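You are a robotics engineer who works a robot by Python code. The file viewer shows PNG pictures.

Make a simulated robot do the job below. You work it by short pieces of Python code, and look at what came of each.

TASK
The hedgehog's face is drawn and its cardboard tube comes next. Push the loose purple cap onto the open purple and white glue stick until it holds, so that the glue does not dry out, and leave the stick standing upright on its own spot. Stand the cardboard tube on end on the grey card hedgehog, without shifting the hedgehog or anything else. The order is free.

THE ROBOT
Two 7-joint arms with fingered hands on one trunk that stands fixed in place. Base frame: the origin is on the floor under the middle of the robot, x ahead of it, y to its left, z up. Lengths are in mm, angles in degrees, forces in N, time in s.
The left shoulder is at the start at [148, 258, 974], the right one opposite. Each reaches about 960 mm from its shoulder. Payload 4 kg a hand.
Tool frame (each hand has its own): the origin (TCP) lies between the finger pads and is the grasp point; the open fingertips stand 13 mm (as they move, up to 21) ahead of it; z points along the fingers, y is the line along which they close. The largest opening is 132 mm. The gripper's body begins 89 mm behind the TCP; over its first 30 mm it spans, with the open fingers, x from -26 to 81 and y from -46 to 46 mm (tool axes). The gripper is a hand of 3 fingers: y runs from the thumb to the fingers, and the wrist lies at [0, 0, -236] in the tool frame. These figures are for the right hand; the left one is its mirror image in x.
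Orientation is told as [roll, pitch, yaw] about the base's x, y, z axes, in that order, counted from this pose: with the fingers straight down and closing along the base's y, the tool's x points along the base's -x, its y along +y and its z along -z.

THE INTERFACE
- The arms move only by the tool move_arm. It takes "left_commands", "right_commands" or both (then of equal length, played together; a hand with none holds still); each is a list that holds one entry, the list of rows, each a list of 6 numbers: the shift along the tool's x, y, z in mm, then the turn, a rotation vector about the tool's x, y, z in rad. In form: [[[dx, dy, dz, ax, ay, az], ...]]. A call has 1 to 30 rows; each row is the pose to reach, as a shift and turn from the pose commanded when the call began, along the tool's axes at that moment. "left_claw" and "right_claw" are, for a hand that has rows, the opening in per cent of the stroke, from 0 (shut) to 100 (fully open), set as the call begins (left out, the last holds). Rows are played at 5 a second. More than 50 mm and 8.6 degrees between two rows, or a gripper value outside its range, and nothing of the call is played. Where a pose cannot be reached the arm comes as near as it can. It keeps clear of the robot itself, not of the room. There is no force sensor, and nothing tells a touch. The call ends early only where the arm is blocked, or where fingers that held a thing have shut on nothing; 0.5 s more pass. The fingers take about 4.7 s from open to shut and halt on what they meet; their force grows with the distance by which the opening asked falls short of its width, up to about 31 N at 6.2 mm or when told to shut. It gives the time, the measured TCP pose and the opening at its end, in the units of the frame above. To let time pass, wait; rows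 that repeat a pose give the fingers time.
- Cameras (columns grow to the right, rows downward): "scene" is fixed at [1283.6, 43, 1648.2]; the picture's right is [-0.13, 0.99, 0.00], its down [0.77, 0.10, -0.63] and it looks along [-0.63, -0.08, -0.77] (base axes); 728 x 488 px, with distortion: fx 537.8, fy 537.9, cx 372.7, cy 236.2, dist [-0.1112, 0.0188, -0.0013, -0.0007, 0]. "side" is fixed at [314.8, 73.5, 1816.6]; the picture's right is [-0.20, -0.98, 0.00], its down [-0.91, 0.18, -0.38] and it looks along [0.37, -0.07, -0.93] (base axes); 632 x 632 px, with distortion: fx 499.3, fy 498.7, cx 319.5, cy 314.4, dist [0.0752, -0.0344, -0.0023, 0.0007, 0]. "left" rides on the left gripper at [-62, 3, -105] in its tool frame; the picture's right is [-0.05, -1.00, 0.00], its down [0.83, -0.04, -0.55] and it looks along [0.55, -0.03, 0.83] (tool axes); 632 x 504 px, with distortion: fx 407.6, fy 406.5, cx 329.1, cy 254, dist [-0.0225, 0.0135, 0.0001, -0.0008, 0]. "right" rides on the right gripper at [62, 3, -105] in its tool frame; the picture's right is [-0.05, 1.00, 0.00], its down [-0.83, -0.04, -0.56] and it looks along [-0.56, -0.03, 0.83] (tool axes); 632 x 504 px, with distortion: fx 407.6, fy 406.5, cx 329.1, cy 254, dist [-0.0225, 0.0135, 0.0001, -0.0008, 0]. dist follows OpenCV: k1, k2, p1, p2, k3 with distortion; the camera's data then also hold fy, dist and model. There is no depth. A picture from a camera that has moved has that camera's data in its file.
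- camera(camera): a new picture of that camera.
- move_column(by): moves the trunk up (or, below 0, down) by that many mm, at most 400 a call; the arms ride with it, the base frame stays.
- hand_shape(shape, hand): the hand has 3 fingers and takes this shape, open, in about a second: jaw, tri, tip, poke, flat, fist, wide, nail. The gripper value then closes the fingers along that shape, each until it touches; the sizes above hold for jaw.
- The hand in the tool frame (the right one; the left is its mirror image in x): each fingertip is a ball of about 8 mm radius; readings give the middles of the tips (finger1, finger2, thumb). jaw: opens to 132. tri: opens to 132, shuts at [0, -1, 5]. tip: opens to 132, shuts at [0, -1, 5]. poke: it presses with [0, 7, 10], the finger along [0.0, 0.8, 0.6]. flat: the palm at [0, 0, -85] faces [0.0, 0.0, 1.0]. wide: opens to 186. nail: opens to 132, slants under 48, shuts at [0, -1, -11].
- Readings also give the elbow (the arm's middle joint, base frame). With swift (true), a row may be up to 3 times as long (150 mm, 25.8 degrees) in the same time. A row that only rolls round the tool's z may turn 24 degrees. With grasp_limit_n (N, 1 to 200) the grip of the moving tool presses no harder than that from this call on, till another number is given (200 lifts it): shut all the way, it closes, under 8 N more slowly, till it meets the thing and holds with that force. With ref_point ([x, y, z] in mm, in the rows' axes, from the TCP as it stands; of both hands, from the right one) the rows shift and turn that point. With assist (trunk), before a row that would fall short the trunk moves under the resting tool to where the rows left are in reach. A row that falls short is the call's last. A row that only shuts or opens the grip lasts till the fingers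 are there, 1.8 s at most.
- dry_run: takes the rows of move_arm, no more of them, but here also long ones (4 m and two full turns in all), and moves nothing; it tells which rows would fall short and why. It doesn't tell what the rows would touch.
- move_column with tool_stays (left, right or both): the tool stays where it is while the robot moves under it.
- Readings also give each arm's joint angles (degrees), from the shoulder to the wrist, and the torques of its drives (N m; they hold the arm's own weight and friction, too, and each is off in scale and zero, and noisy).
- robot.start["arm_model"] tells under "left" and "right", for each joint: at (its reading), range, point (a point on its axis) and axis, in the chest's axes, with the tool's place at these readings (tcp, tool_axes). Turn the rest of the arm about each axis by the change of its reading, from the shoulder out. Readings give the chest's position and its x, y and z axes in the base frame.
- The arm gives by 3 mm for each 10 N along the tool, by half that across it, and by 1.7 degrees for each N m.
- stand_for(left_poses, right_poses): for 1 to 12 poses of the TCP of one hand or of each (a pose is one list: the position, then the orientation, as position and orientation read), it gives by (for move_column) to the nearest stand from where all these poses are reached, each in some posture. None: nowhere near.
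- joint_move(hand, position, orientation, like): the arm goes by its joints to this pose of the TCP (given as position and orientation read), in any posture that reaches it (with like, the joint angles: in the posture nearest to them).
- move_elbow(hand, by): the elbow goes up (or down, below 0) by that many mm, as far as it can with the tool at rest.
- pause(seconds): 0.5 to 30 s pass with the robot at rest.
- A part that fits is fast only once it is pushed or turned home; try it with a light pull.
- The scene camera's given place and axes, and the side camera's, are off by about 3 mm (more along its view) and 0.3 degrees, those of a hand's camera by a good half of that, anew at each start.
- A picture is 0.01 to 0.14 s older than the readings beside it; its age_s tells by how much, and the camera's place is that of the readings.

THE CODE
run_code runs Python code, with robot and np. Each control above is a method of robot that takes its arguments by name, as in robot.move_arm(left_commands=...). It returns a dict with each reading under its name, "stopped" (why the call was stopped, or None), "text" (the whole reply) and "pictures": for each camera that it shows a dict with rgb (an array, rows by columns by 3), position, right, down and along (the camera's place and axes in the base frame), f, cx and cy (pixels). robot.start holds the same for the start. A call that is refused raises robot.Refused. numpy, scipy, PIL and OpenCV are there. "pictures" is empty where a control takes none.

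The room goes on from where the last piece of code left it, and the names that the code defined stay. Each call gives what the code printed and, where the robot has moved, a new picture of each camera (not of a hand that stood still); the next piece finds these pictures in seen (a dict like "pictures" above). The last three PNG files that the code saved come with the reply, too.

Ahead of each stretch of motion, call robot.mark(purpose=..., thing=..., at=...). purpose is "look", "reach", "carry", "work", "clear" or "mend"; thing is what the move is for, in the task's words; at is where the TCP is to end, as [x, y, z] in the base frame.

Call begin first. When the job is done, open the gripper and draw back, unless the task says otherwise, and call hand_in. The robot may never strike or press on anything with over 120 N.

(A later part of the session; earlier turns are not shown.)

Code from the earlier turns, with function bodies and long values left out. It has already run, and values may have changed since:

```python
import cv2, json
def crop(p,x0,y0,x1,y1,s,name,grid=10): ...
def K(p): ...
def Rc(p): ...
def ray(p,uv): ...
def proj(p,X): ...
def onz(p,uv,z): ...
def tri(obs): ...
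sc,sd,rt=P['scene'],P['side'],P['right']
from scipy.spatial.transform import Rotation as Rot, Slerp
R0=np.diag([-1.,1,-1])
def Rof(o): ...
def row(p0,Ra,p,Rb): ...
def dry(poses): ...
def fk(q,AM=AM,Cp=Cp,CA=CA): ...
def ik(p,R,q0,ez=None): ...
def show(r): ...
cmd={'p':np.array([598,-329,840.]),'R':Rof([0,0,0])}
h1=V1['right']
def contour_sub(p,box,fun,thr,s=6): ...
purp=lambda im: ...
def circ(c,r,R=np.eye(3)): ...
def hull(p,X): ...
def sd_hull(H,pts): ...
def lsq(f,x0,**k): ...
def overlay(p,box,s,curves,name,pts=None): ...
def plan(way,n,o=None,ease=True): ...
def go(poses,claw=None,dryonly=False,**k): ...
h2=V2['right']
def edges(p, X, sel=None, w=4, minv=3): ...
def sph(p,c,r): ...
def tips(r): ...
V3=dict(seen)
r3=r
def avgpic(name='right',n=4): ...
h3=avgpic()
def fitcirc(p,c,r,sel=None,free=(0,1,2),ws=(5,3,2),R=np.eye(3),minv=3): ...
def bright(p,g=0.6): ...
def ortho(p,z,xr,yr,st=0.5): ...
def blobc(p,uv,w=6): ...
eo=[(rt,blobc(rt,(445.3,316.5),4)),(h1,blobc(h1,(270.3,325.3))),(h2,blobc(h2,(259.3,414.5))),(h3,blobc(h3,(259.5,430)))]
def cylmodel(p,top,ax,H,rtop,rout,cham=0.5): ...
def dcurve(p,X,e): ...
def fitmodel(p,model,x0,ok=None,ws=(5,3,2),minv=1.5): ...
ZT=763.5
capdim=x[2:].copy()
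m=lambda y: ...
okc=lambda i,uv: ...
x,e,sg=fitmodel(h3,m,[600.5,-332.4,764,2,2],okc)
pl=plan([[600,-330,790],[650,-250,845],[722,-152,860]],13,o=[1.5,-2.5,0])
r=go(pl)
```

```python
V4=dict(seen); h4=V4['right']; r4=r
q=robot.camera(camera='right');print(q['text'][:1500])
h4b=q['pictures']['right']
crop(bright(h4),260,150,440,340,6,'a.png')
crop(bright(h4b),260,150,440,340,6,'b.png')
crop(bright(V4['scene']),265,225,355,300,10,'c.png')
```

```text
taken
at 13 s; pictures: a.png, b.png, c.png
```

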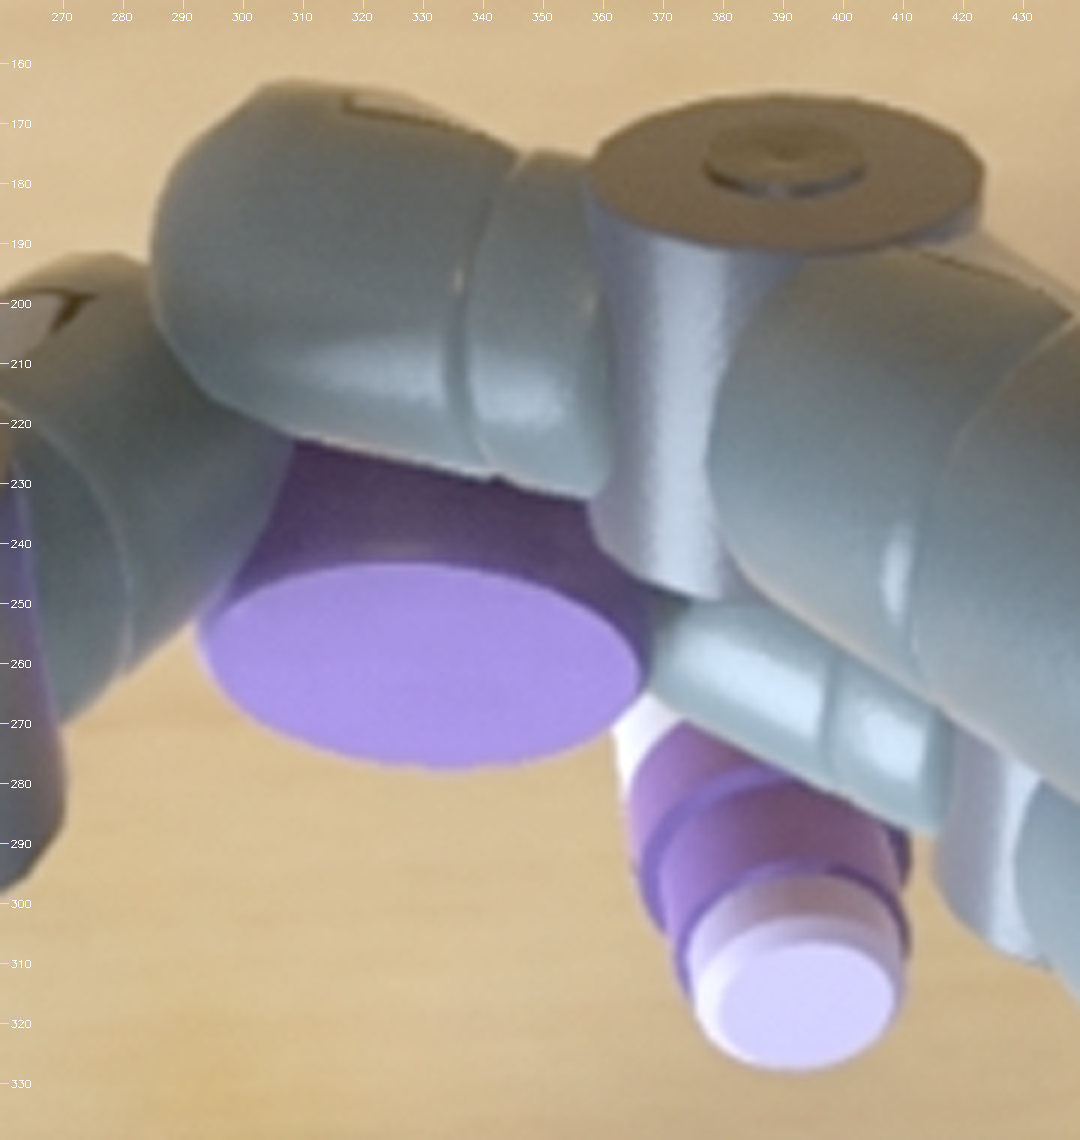

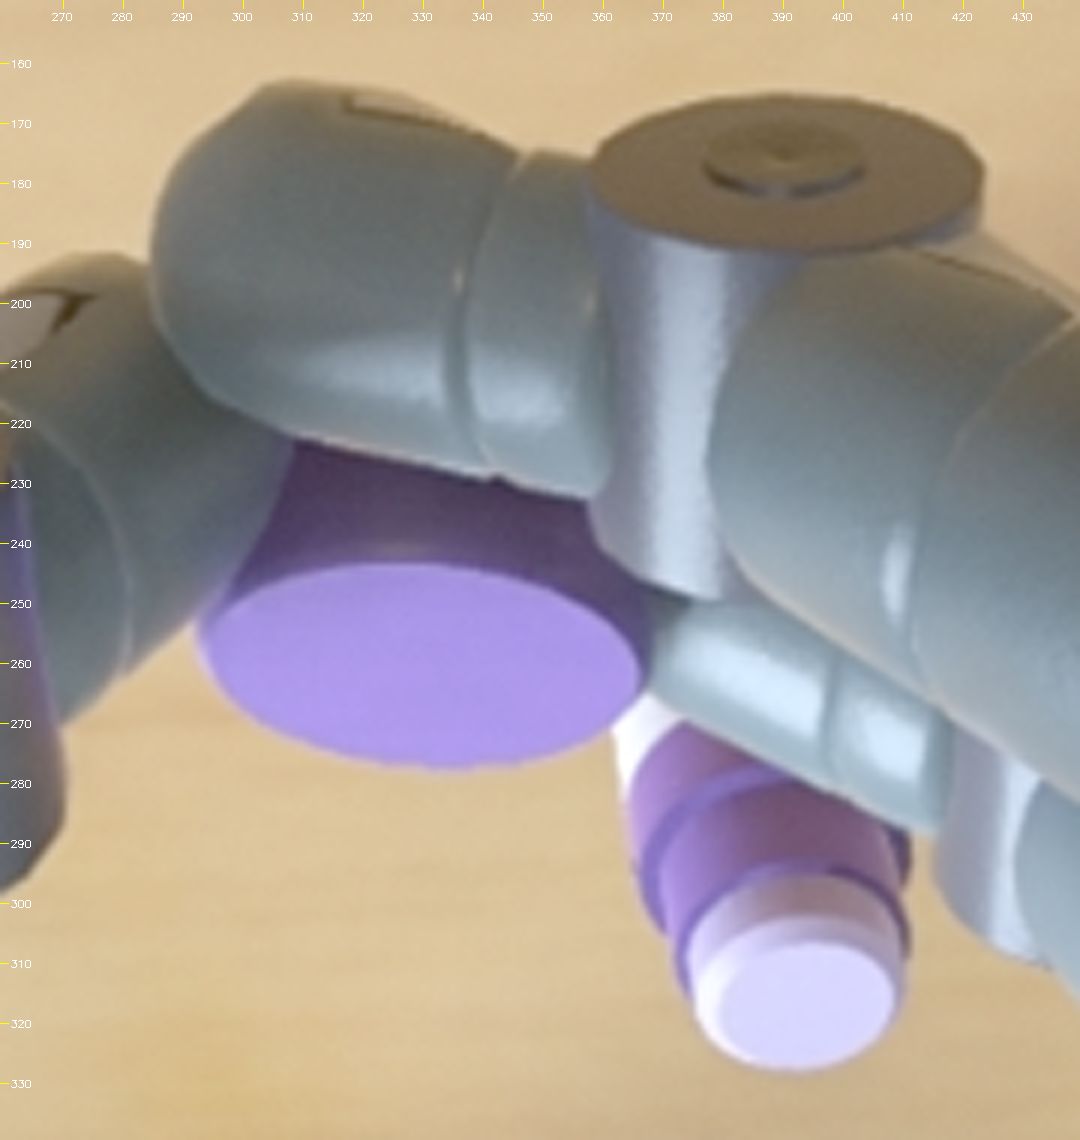

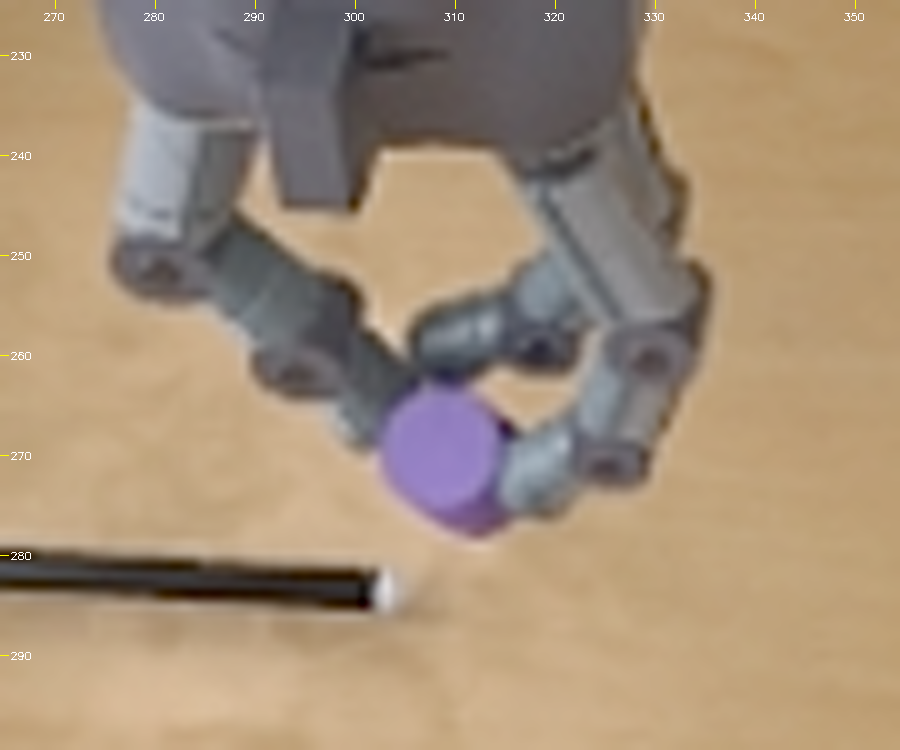

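```python
h4=avgpic()
def axR(a,b):
    return Rot.from_rotvec(np.radians([-b,a,0])).as_matrix()
def tcp(r): return np.array(r['right_position'],float),Rof(r['right_orientation'])
p4,R4=tcp(r4)
pts=np.array([(293.5,255),(300,248),(310,244.5),(326,243),(342,245),(356,250.5),(366.3,261),(360,271),(348,276),(335,277.3),(318,275.5),(303,269),(296,262)])
m=lambda y:[circ(y[:3],capdim[1],axR(y[3],y[4]))]
s=lsq(lambda y:dcurve(h4,m(y)[0],pts),np.r_[p4+[8,0,0],30,-5]);print(s.x)
x,e,sg=fitmodel(h4,m,s.x,ws=(2,2));print(x.round(2),sg)
ax=axR(*x[3:])[:,2];top_t=R4.T@(x[:3]-p4);ax_t=R4.T@ax;print('tool',top_t,ax_t)
p3,R3=tcp(r3);top3=R3.T@(np.array([599.67,-332.43,765.49])-p3);ax3=R3.T@axR(2.5,1.55)[:,2];print('before',top3,ax3)
for T,A,rr in((top3,ax3,r3),(top_t,ax_t,r4)):
  for t in rr['right_fingertips']:
    d=np.array(t)-(T+[-1.2,2.1,0]);print('  along',round(d@A,1),'radial',(d-A*(d@A)).round(1),round(np.linalg.norm(d-A*(d@A)),1))
# stick
g,eg,sg=fitcirc(h4,onz(h4,(393.7,316.8),817),7.3,free=(0,1,3),ws=(2,2));print('glue',g,sg)
uvg=proj(h4,g[:3])[0]
print(tri([(h4,uvg),(sc,(319,314.2)),(sd,(362.5,270.7))]))
cs=[circ(g[:3],g[3])]+[circ(g[:3]-[0,0,dz],rr) for dz,rr in((1.5,8.7),(7,8.7),(7,10),(18,10),(18,12),(27,12))]
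overlay(bright(h4),(260,150,440,340),6,cylmodel(h4,x[:3],ax,*capdim),'a.png',e)
overlay(bright(h4),(350,255,430,335),12,cs,'b.png')
overlay(bright(V4['scene']),(265,225,355,300),10,cylmodel(sc,x[:3],ax,*capdim)+[sph(sc,t,8) for t in tips(r4)],'c.png')
```

```text
[ 732.43317534 -149.9452256   860.46807836   24.94654313   -7.84745387]
[ 732.88 -149.91  860.15   24.66   -6.72] 0.2978871275569478
tool [-10.68174761   0.23359527   0.10352883] [-0.45310603 -0.098622   -0.88598455]
before [-1.26334841 -0.03693612 -3.89210567] [-0.04172879  0.02378223 -0.99884589]
  along -8.2 radial [14.8 10.1 -0.4] 18.0
  along -8.5 radial [-9.7 15.2  0.8] 18.1
  along -8.3 radial [  2.1 -17.6  -0.5] 17.7
  along -9.4 radial [19.4 -5.4 -9.3] 22.2
  along -6.6 radial [-3.5 16.3 -0. ] 16.7
  along -6.0 radial [  9.2 -15.3  -3. ] 18.1
glue [ 802.78720221 -120.13728898  817.            7.41141487] 0.40244469644675357
(array([ 797.9, -119.5,  818.6]), [2.6, 4.3, 3.6])
at 13 s; pictures: a.png, b.png, c.png
```

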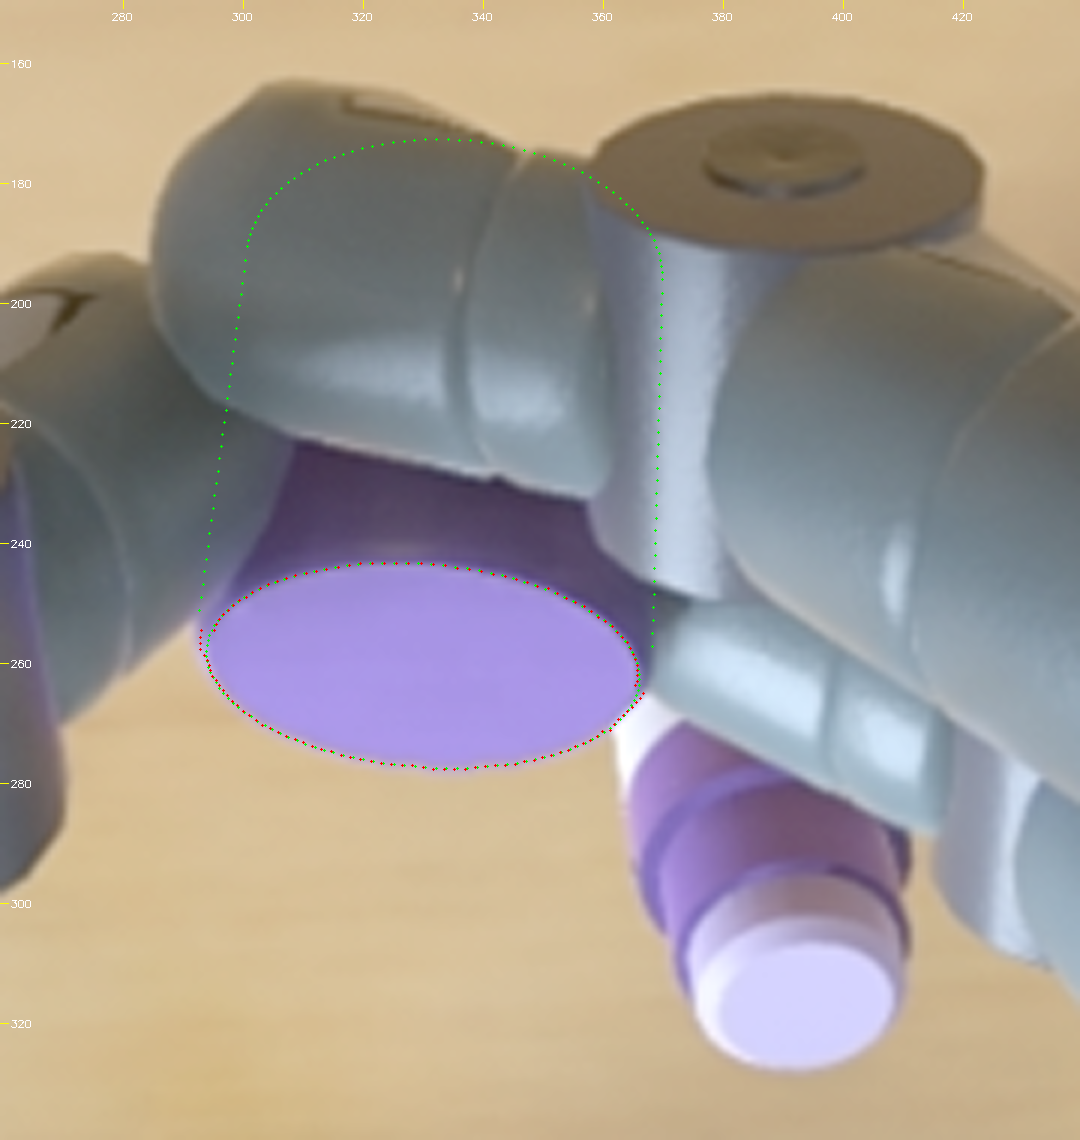

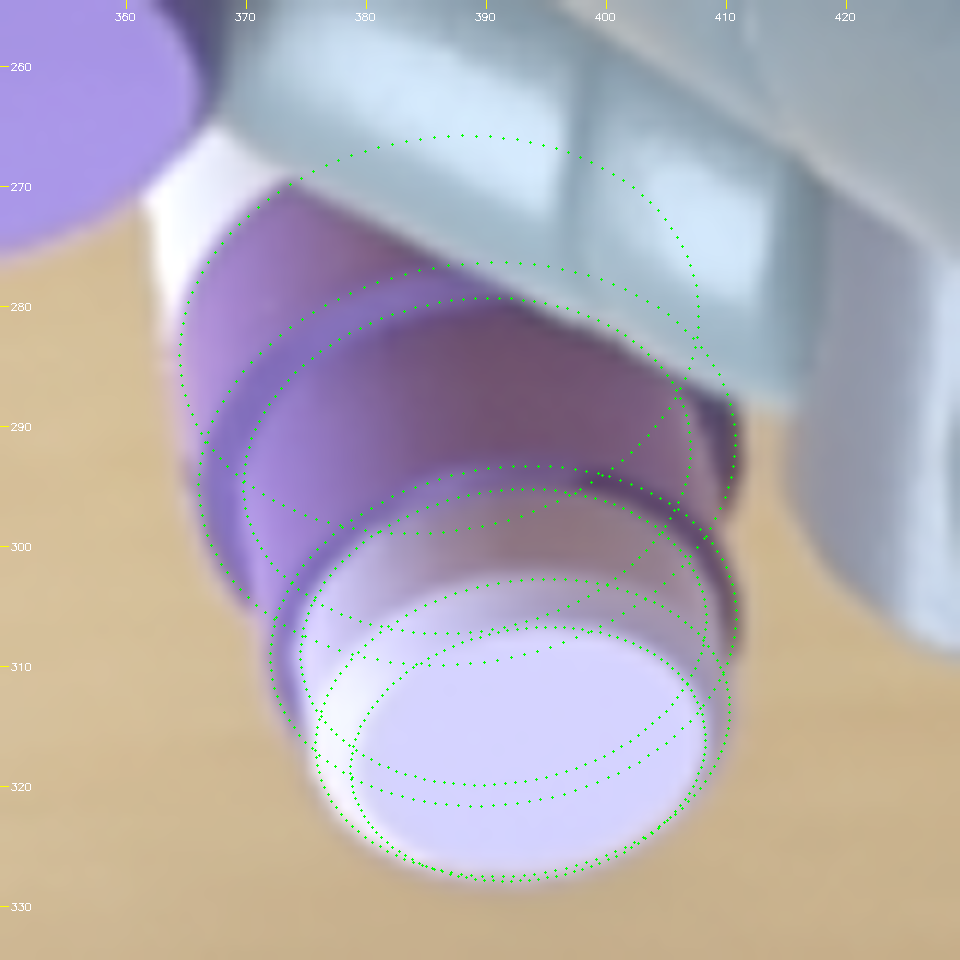

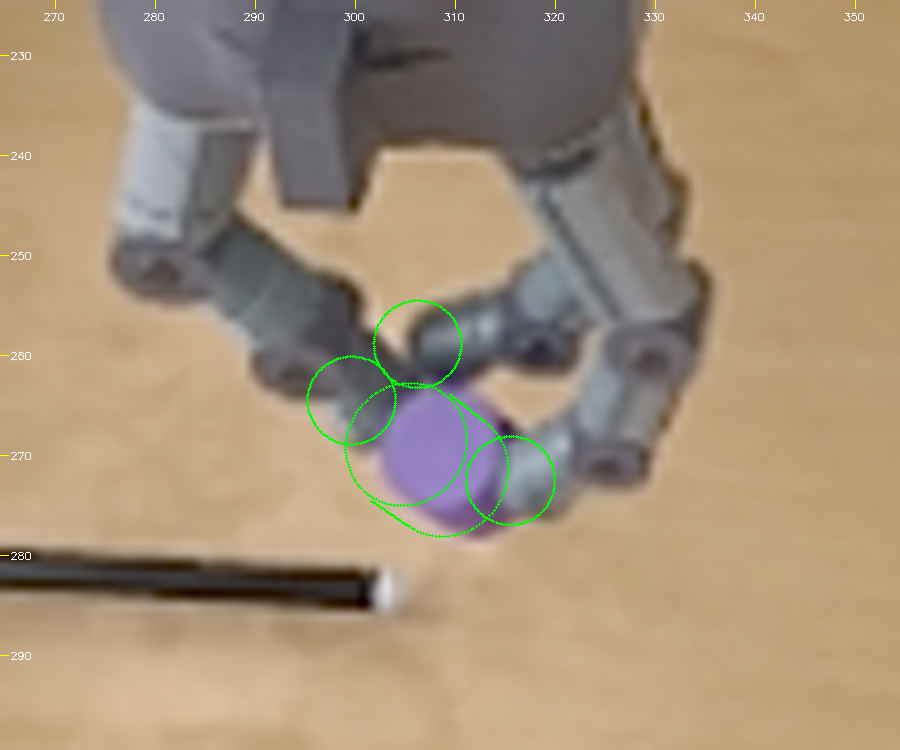

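```python
def level(Rnow,ax_t):
    a=Rnow@ax_t;v=np.cross(a,[0,0,1.]);return Rot.from_rotvec(v/np.linalg.norm(v)*np.arccos(a[2])).as_matrix()
def eul(R): return Rot.from_matrix(R@R0.T).as_euler('xyz',degrees=True).round(2)
bot_t=top_t-capdim[0]*ax_t
dR=level(R4,ax_t);Rt=dR@R4;pt=np.array([800.5,-120.6,831])-Rt@bot_t
pc=pt+(cmd['p']-p4)*0.6;Rc_=dR@cmd['R'];print(pt,eul(Rt),pc,eul(Rc_))
robot.mark(purpose="carry",thing="loose purple cap",at=[round(float(a)) for a in pt])
pl=plan([(cmd['p']+pc)/2+[0,0,4],pc],9,o=Rc_)
go(pl,dryonly=True)
r=go(pl,grasp_limit_n=10)
```

```text
[ 790.93523936 -121.19400327  852.29906116] [ -6.35 -26.94   2.23] [ 790.81523936 -122.27400327  852.41906116] [ -5.82 -27.08   1.91]
every row is in reach
right fingertips at the last pose, as now bent (base frame): [[780.0, -125.0, 848.0], [804.0, -104.0, 851.0], [792.0, -136.0, 851.0]]
stopped None
time_s 15.2
right_position [791.9, -121.4, 851.7]
right_orientation [-5.5, -27.1, 1.9]
right_gripper_width 11.2
right_fingertips [[12.6, 4.2, 1.7], [-12.6, 18.1, 5.8], [-0.1, -15.2, 3.7]]
right_joint angles [121.2, 29.8, -82.2, 78.1, -110.6, 86.9, 136.6]
right_joint torques [20.8, 0.89, 8.64, 0.14, 0.22, -0.43, 0.01]
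right_elbow [457.5, -398.5, 1015.2]
chest position [118.1, 2.1, 989.8]
cmd [ 790.8 -122.3  852.4] []
["right joints allow a turn about the tool's z of: [40.0, -310.0]"]
at 15 s; pictures: scene, right, side
```

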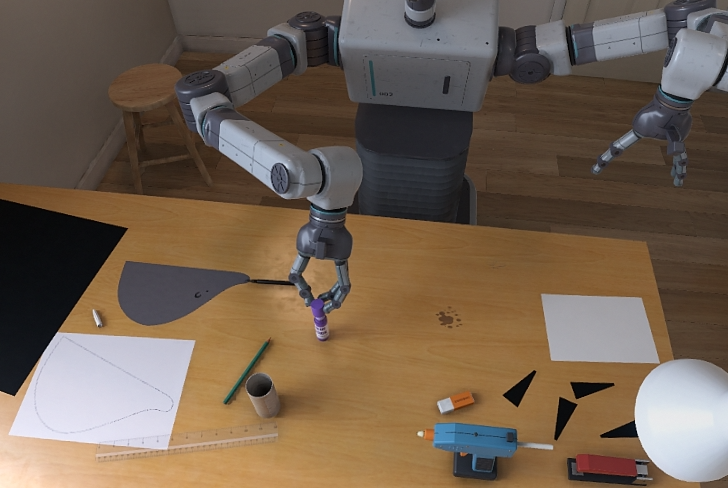

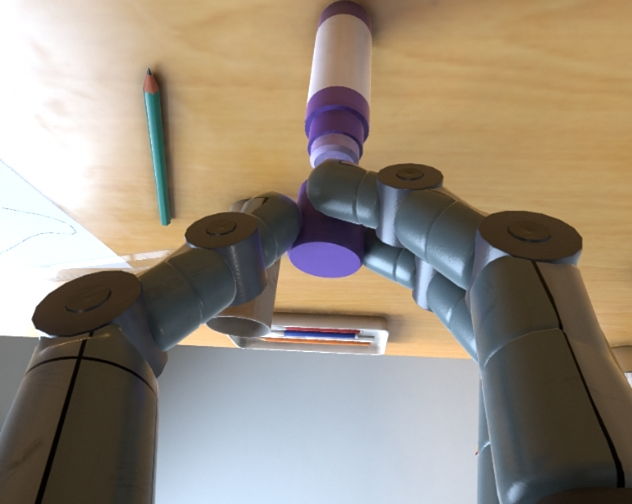

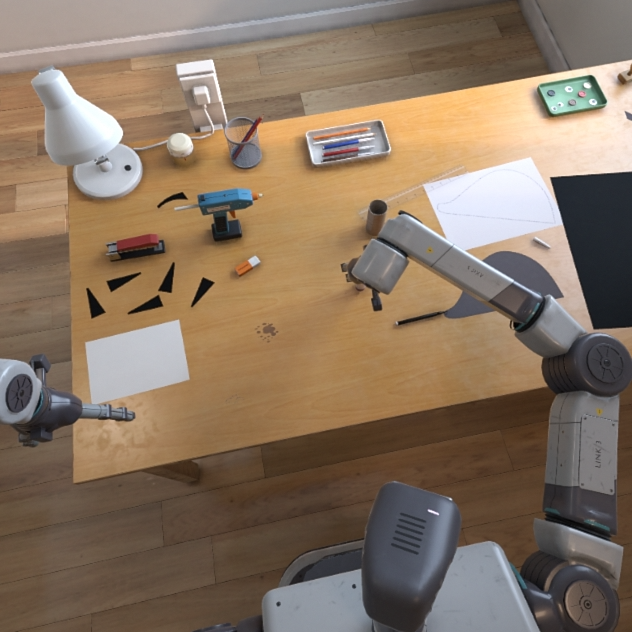

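```python
V5=dict(seen); r5=r; h5=avgpic(); s5=avgpic('scene')
p5,R5=tcp(r5)
crop(bright(h5),275,0,395,180,6,'a.png')
crop(bright(h5),270,140,400,290,7,'b.png')
crop(bright(s5),295,285,345,345,16,'c.png')
pts=np.array([(287.5,253),(293,246),(303,242),(320,240.5),(337,243),(351,249),(361,261),(355,271),(343,275.5),(329,277),(312,274.5),(297,268),(290,260)])
m=lambda y:[circ(y[:3],capdim[1],axR(y[3],y[4]))]
s=lsq(lambda y:dcurve(h5,m(y)[0],pts),np.r_[p5+[8,0,4],0,0]);print(s.x)
x,e,sg=fitmodel(h5,m,s.x,ws=(3,2,2));print(x.round(2),sg);xc5=x
```

```text
[ 798.36140675 -122.21325908  856.94016185   -1.28886788   -2.4083048 ]
[ 800.24 -122.35  856.23   -1.34   -2.89] 0.3286123365229703
at 15 s; pictures: a.png, b.png, c.png
```

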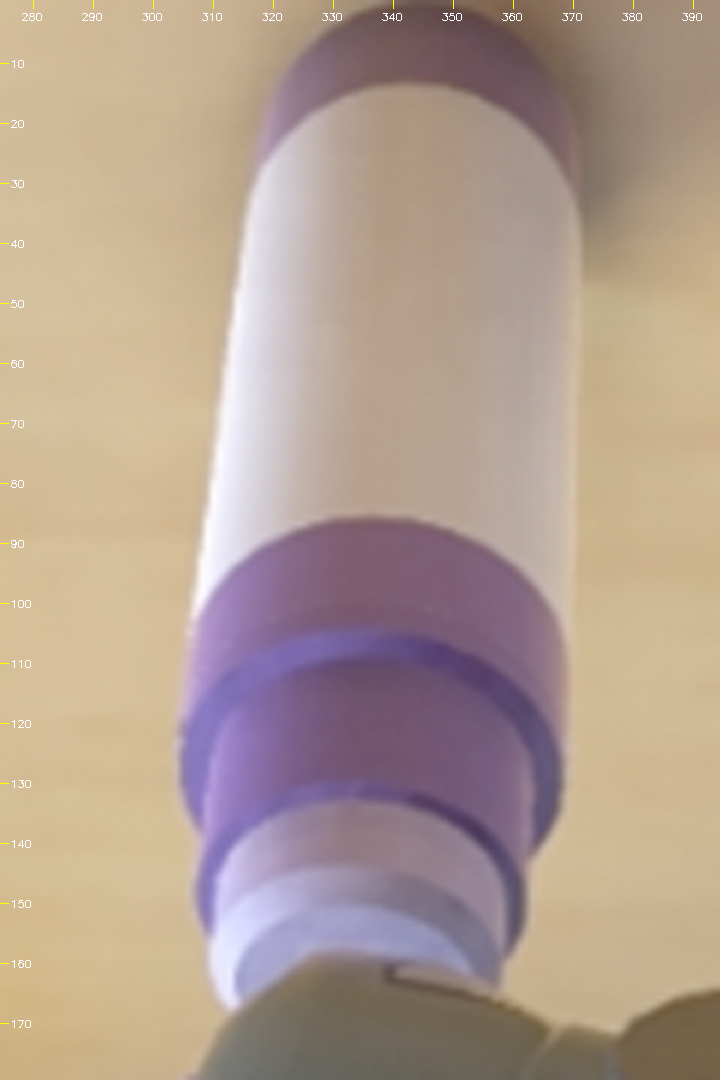

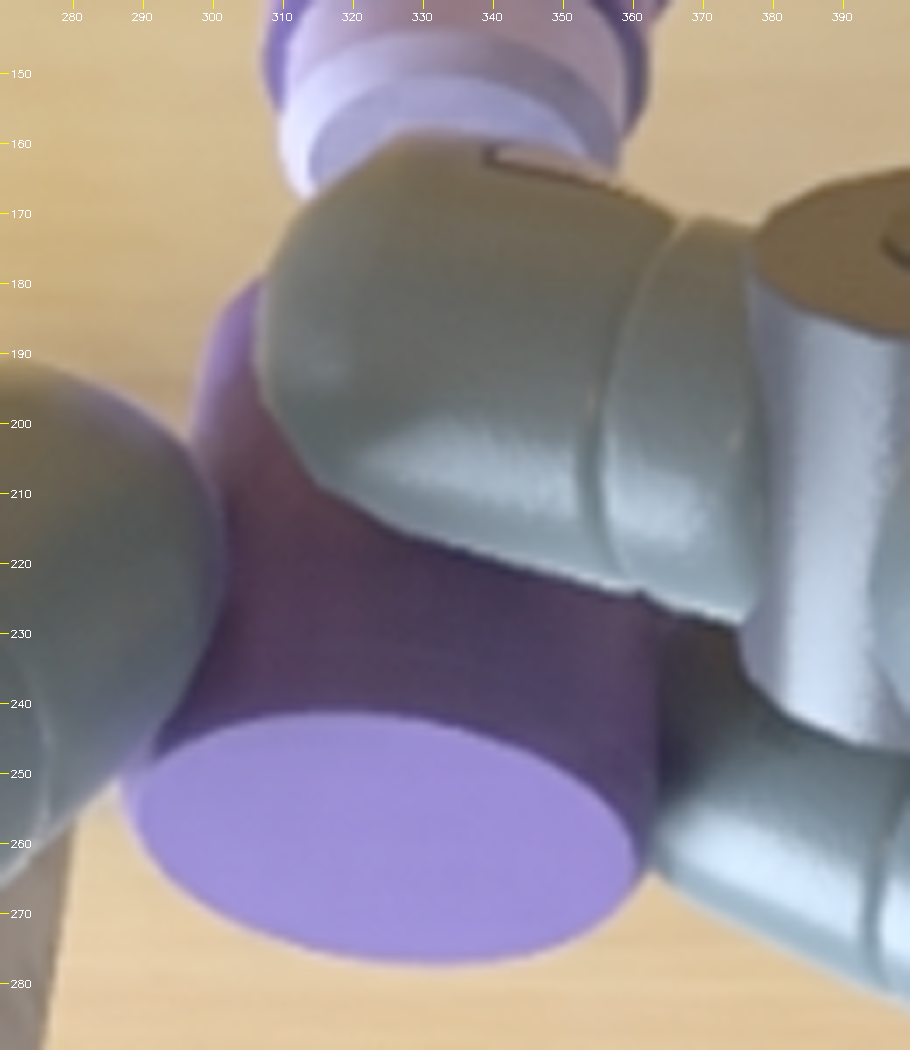

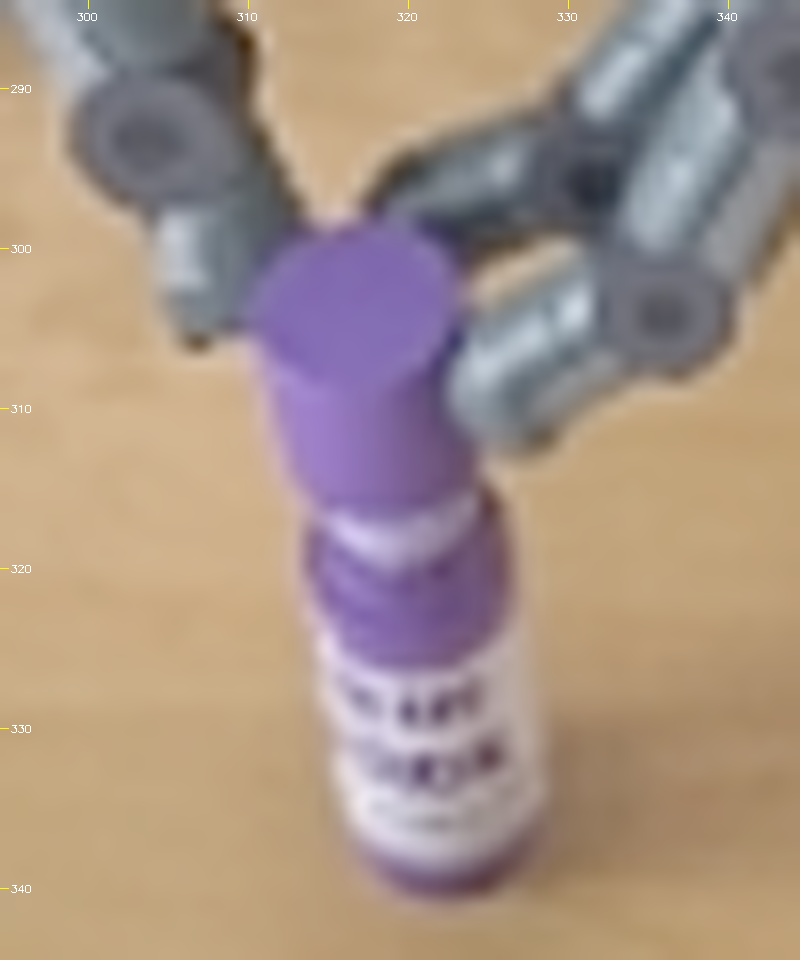

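```python
def arc(p,c,r,half,n=50):
    d=p['position'][:2]-np.array(c)[:2];a=np.arctan2(d[1],d[0])+np.radians(np.linspace(-half,half,n))
    return np.array(c)+r*np.c_[np.cos(a),np.sin(a),0*a]
# x,y,z shoulder, r body, r neck, neck h, band h, glue h, r glue top
def stick(p,y):
    c=np.array(y[:3]);Z=np.array([0,0,1.])
    return [arc(p,c,y[3],110),arc(p,c+y[5]*Z,y[4],105),arc(p,c-y[6]*Z,y[3],65),arc(p,c+y[7]*Z,y[8],180 if p is h4 else 60)]
y=np.array([800.5,-120.6,801,12,10,11,9,18,7.3])
pp=np.array([(304.6,126),(312,112),(336,104.3),(360,114),(368.3,129),(363,141.5),(308,137.5)])
s=lsq(lambda a:dcurve(h5,arc(h5,a,12,130),pp),y[:3]);print('shoulder r=12',s.x);y[:3]=s.x
y5,e5,sg=fitmodel(h5,lambda a:stick(h5,np.r_[a[:3],12,a[3:]]),np.delete(y,3),ws=(2,1.5,1.5));y5=np.r_[y5[:3],12,y5[3:]];print('h5 only',y5.round(2),sg)
gt=y5[:3]+[0,0,y5[7]]
print('two view glue top',tri([(h5,proj(h5,gt)[0]),(h4,uvg)]),gt)
overlay(bright(h5),(290,70,385,175),10,stick(h5,y5),'a.png',e5)
m=lambda y:cylmodel(h5,y[:3],axR(y[3],y[4])[:,2],*capdim)
sidesel=lambda uv:(uv[:,0]<330)&(uv[:,1]<202)|(uv[:,0]>330)&(uv[:,1]>230)
okc=lambda i,uv:[np.ones(len(uv),bool),uv[:,0]<305,sidesel(uv),sidesel(uv)][i]
x,e,sg=fitmodel(h5,m,xc5,okc,ws=(2.5,2,2));print(x.round(2),sg);xc5=x
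ax=axR(*x[3:])[:,2];print('cap bottom',x[:3]-capdim[0]*ax)
overlay(bright(h5),(270,140,400,290),7,m(x),'b.png',e)
# scene: shift the camera so that the stick's glue top matches
o,d=ray(sc,(319,314.2));sh=(gt-o)-d*((gt-o)@d);s5c=dict(bright(s5));s5c['position']=s5['position']+sh;print(sh)
overlay(s5c,(295,285,345,345),16,cylmodel(s5c,x[:3],ax,*capdim)+stick(s5c,y5)+[arc(s5c,[y5[0],y5[1],741],12,90)],'c.png')
```

```text
shoulder r=12 [ 799.62337729 -121.69523418  799.96417746]
h5 only [ 797.73 -121.44  802.09   12.      9.72   11.43    9.76   16.88    7.1 ] 0.32219172323143
two view glue top (array([ 798.4, -121.1,  819.8]), [1.1, 1.1]) [ 797.73309513 -121.43912561  818.97173185]
[ 801.   -122.43  855.83   -1.65   -2.91] 0.4097904849136662
cap bottom [ 801.74595371 -121.10813033  829.85028716]
[-0.52724424 -6.09171994  1.46924791]
at 15 s; pictures: a.png, b.png, c.png
```

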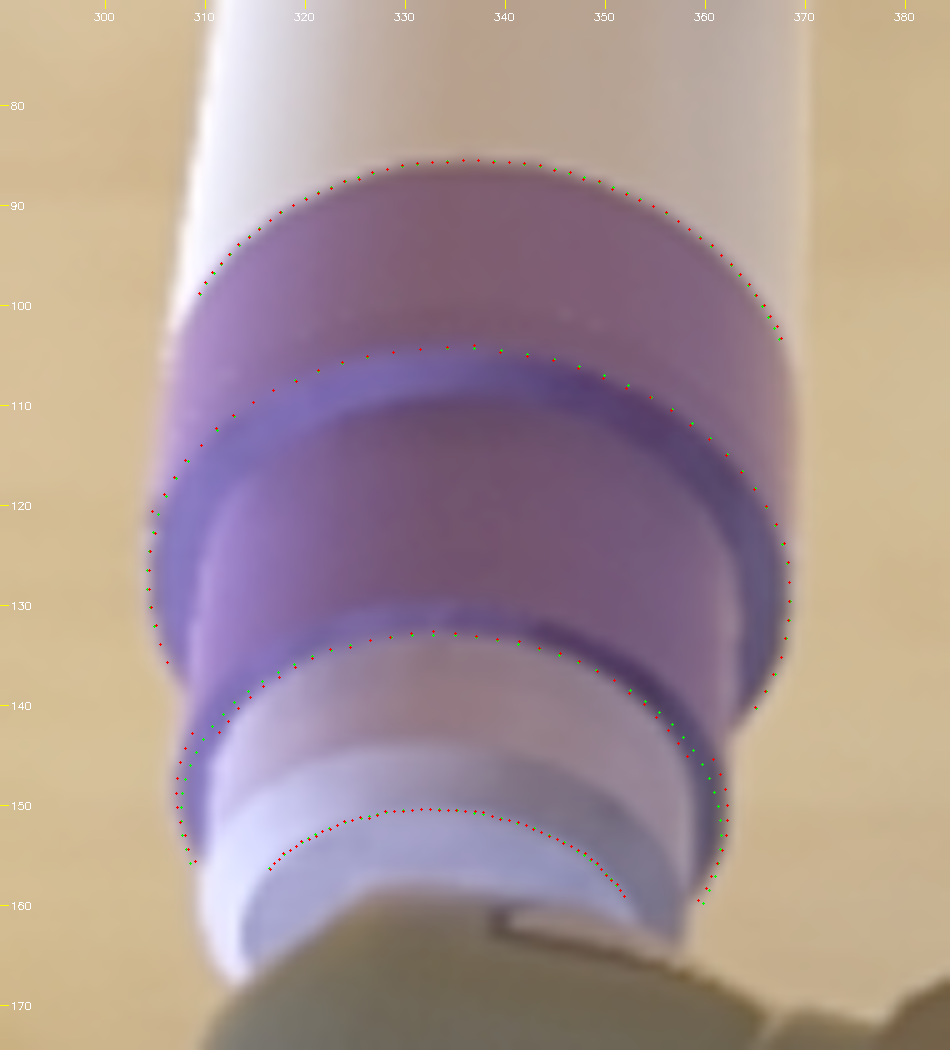

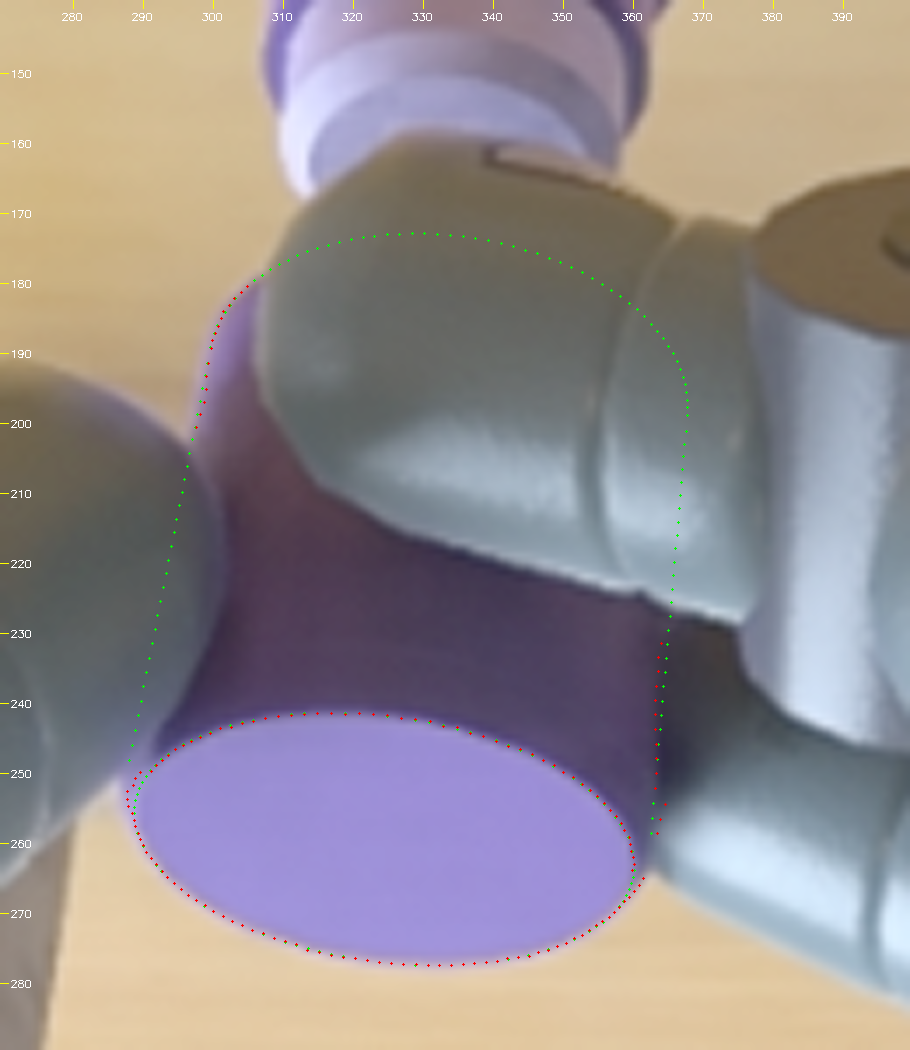

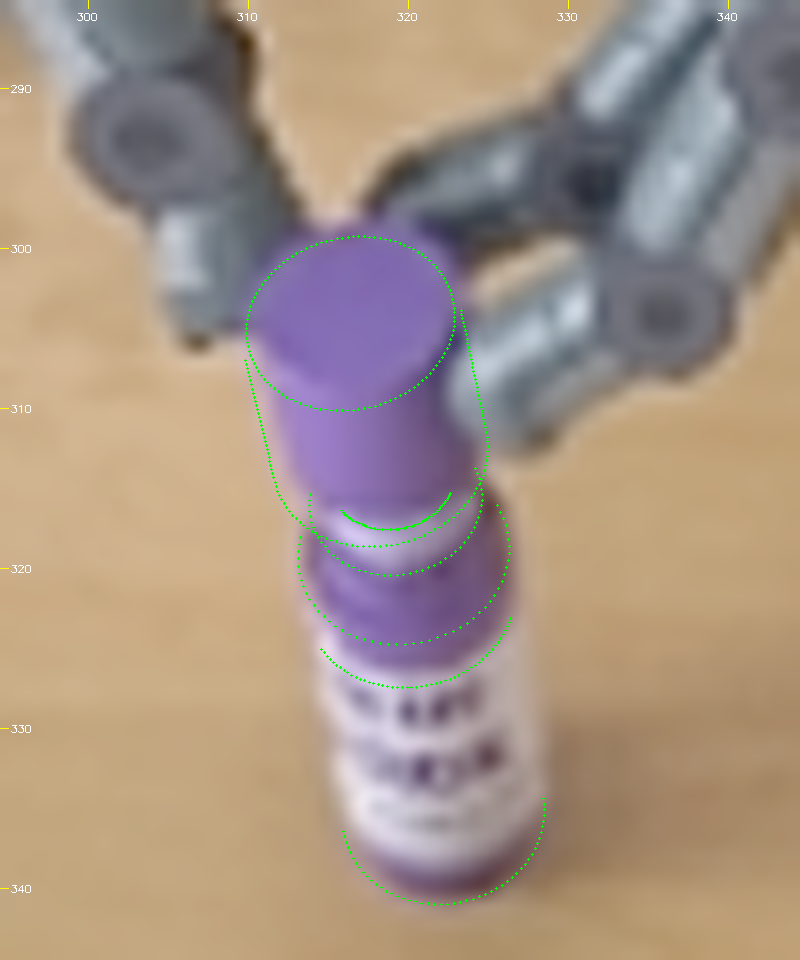

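```python
top=xc5[:3].copy();d=top-h5['position'];print(np.linalg.norm(d));top-=2.0*d/np.linalg.norm(d)
ax=axR(-1.5,-2.6)[:,2]
top_t=R5.T@(top-p5);ax_t=R5.T@ax;bot_t=top_t-capdim[0]*ax_t;print(top,top-26*ax)
dR=level(R5,ax_t);Rt=dR@R5;pt=np.array([797.8,-121.45,818.5])-Rt@bot_t
pc=pt+(cmd['p']-p5);Rc_=dR@cmd['R'];print(pt,eul(Rt),pc,eul(Rc_))
robot.mark(purpose="carry",thing="loose purple cap onto the glue stick",at=[round(float(a)) for a in pt])
r=go(plan([pc],5,o=Rc_))
```

```text
128.94709446411773
[ 799.23606942 -122.24587928  856.76195593] [ 799.9164365  -121.06657633  830.79762761]
[ 790.33348062 -120.830234    839.62285464] [ -8.32 -25.49   3.15] [ 789.24871998 -121.70423727  840.3419158 ] [ -8.64 -25.47   3.16]
stopped None
time_s 16.6
right_position [789.3, -121.0, 839.9]
right_orientation [-8.6, -25.6, 3.4]
right_gripper_width 11.2
right_fingertips [[12.6, 4.2, 1.7], [-12.6, 18.1, 5.8], [-0.1, -15.2, 3.7]]
right_joint angles [121.1, 28.3, -83.4, 77.0, -111.3, 88.5, 136.1]
right_joint torques [21.7, 1.04, 8.25, 0.17, 0.2, -0.41, 0.05]
right_elbow [459.4, -390.4, 1013.5]
chest position [118.1, 2.1, 989.8]
cmd [ 789.2 -121.7  840.3] []
["right joints allow a turn about the tool's z of: [40.0, -310.0]"]
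at 17 s; pictures: scene, right, side
```

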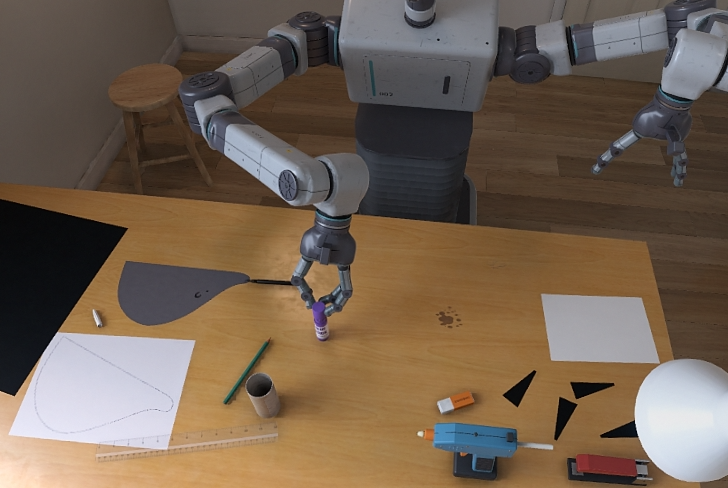

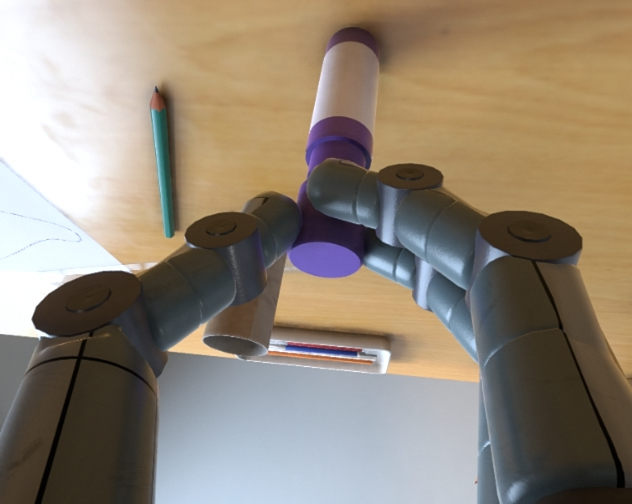

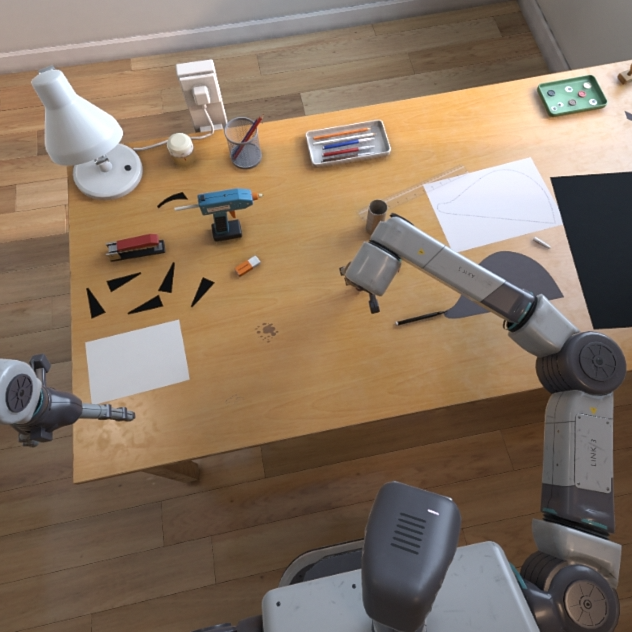

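```python
V6=dict(seen); r6=r; h6=avgpic(); s6=avgpic('scene')
p6,R6=tcp(r6)
def measure(h,s_,r,x0,shoulder0,tag=''):
    m=lambda y:cylmodel(h,y[:3],axR(y[3],y[4])[:,2],26,11.17,11.85)
    x,e,sg=fitmodel(h,lambda y:m(y)[:1],x0,ws=(5,3,2,2));print('cap top only',x.round(2),round(sg,2))
    x,e,sg=fitmodel(h,m,x,okc,ws=(2.5,2,2));ax=axR(*x[3:])[:,2];print('cap',x.round(2),round(sg,2),'bottom',(x[:3]-26*ax).round(2))
    ms=lambda a:[arc(h,a,12,105),arc(h,a-[0,0,9.76],12,65)]
    a,e2,sg=fitmodel(h,ms,shoulder0,lambda i,uv:uv[:,1]<158+np.clip(np.abs(uv[:,0]-335)-8,0,30)*0.45-2,ws=(5,3,1.5,1.5));print('shoulder',a.round(2),round(sg,2))
    overlay(bright(h),(265,100,405,290),6,m(x)+ms(a),'a.png',np.r_[e,e2])
    crop(bright(h),265,100,405,290,6,'b.png')
    gt=a+[0,0,16.9];o,d=ray(sc,(319,314.2));sh=(gt-o)-d*((gt-o)@d);c=dict(bright(s_));c['position']=s_['position']+sh
    overlay(c,(295,285,345,345),16,cylmodel(c,x[:3],ax,26,11.17,11.85)+[arc(c,a-[0,0,9.76],12,65),arc(c,a-[0,0,61],12,90)],'c.png')
    return x,a
xc6,a6=measure(h6,s6,r6,np.r_[p6+R6@top_t,0,0],y5[:3])
```

```text
cap top only [ 7.9747e+02 -1.2206e+02  8.4619e+02 -2.4000e-01 -1.2000e-01] 0.28
cap [ 7.9807e+02 -1.2214e+02  8.4586e+02 -5.4000e-01  6.0000e-02] 0.37 bottom [ 798.32 -122.17  819.86]
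shoulder [ 797.78 -122.28  803.7 ] 0.17
at 17 s; pictures: a.png, b.png, c.png
```

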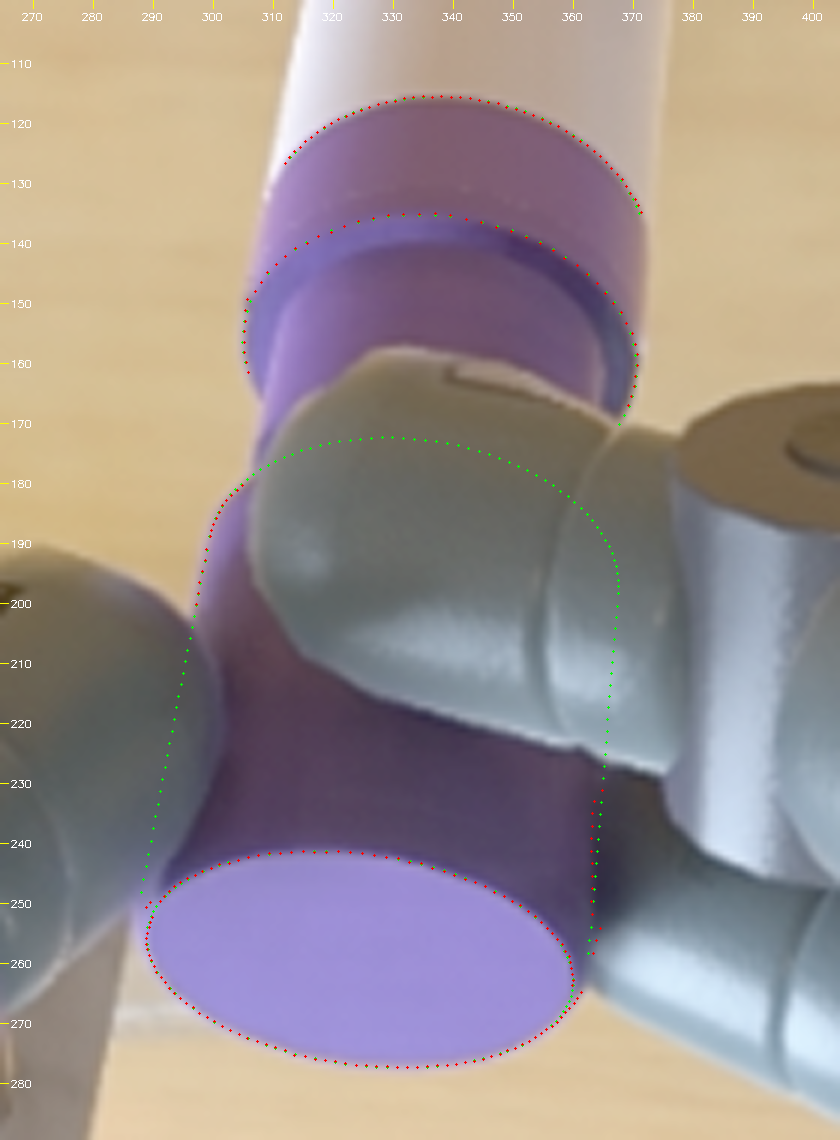

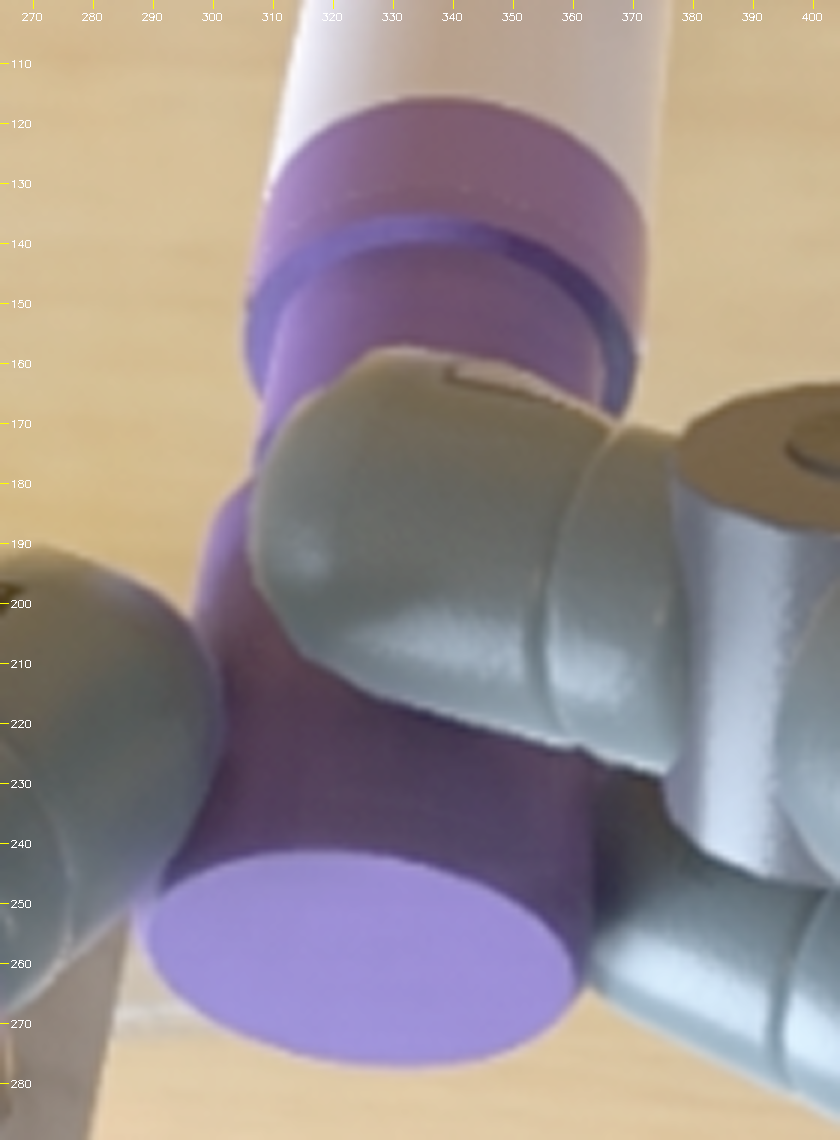

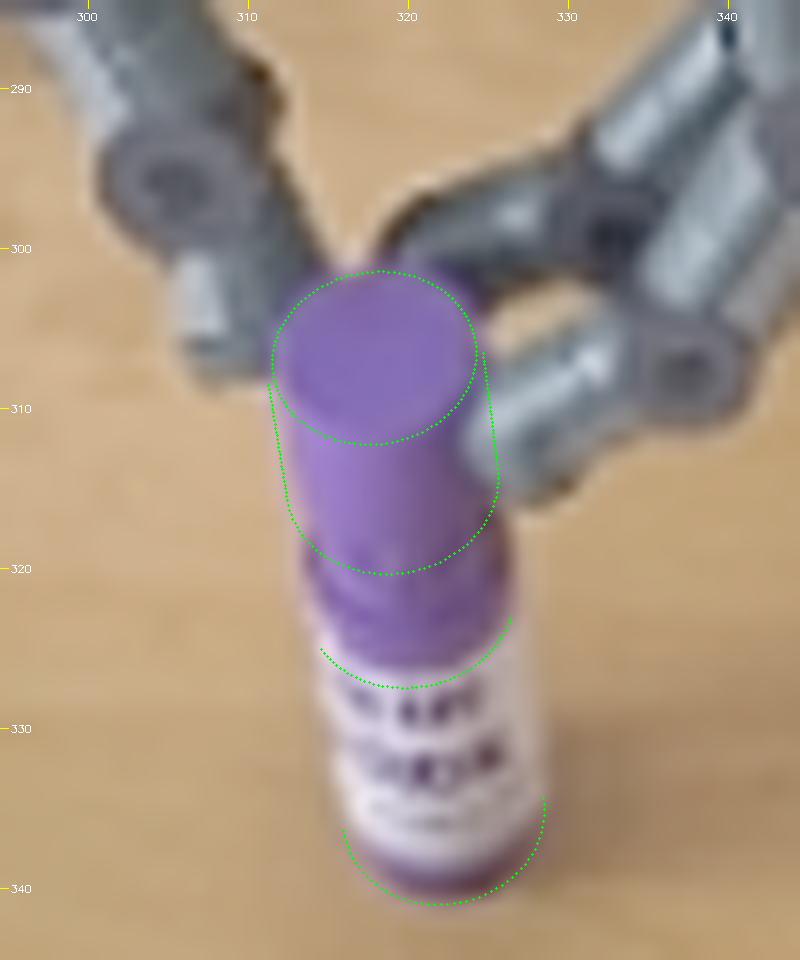

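```python
robot.mark(purpose="work",thing="push the purple cap onto the glue stick",at=[789,-121,821])
r=go(plan([cmd['p']+[-0.1,-0.1,-9.5]],5))
r7=r; h7=avgpic(); s7=avgpic('scene'); p7,R7=tcp(r7)
xc7,a7=measure(h7,s7,r7,np.r_[p7+R7@top_t,0,0],a6)
```

```text
stopped None
time_s 17.7
right_position [788.8, -121.3, 833.2]
right_orientation [-8.5, -25.7, 3.3]
right_gripper_width 11.5
right_fingertips [[12.6, 4.2, 1.7], [-12.3, 18.3, 5.4], [-0.1, -15.2, 3.7]]
right_joint angles [120.4, 28.6, -83.6, 77.4, -111.7, 87.8, 136.5]
right_joint torques [18.88, 1.26, 6.13, 0.37, 0.46, -0.14, 0.01]
right_elbow [458.2, -391.4, 1010.1]
chest position [117.7, 2.3, 989.7]
cmd [ 789.1 -121.8  830.8] []
["right joints allow a turn about the tool's z of: [40.0, -310.0]"]
cap top only [ 793.61 -122.36  840.87    4.52   -2.83] 0.63
cap [ 798.33 -123.1   838.3     2.85   -3.26] 0.52 bottom [ 797.04 -121.62  812.37]
shoulder [ 794.55 -120.92  805.85] 0.36
at 18 s; pictures: scene, right, side, a.png, b.png, c.png
```

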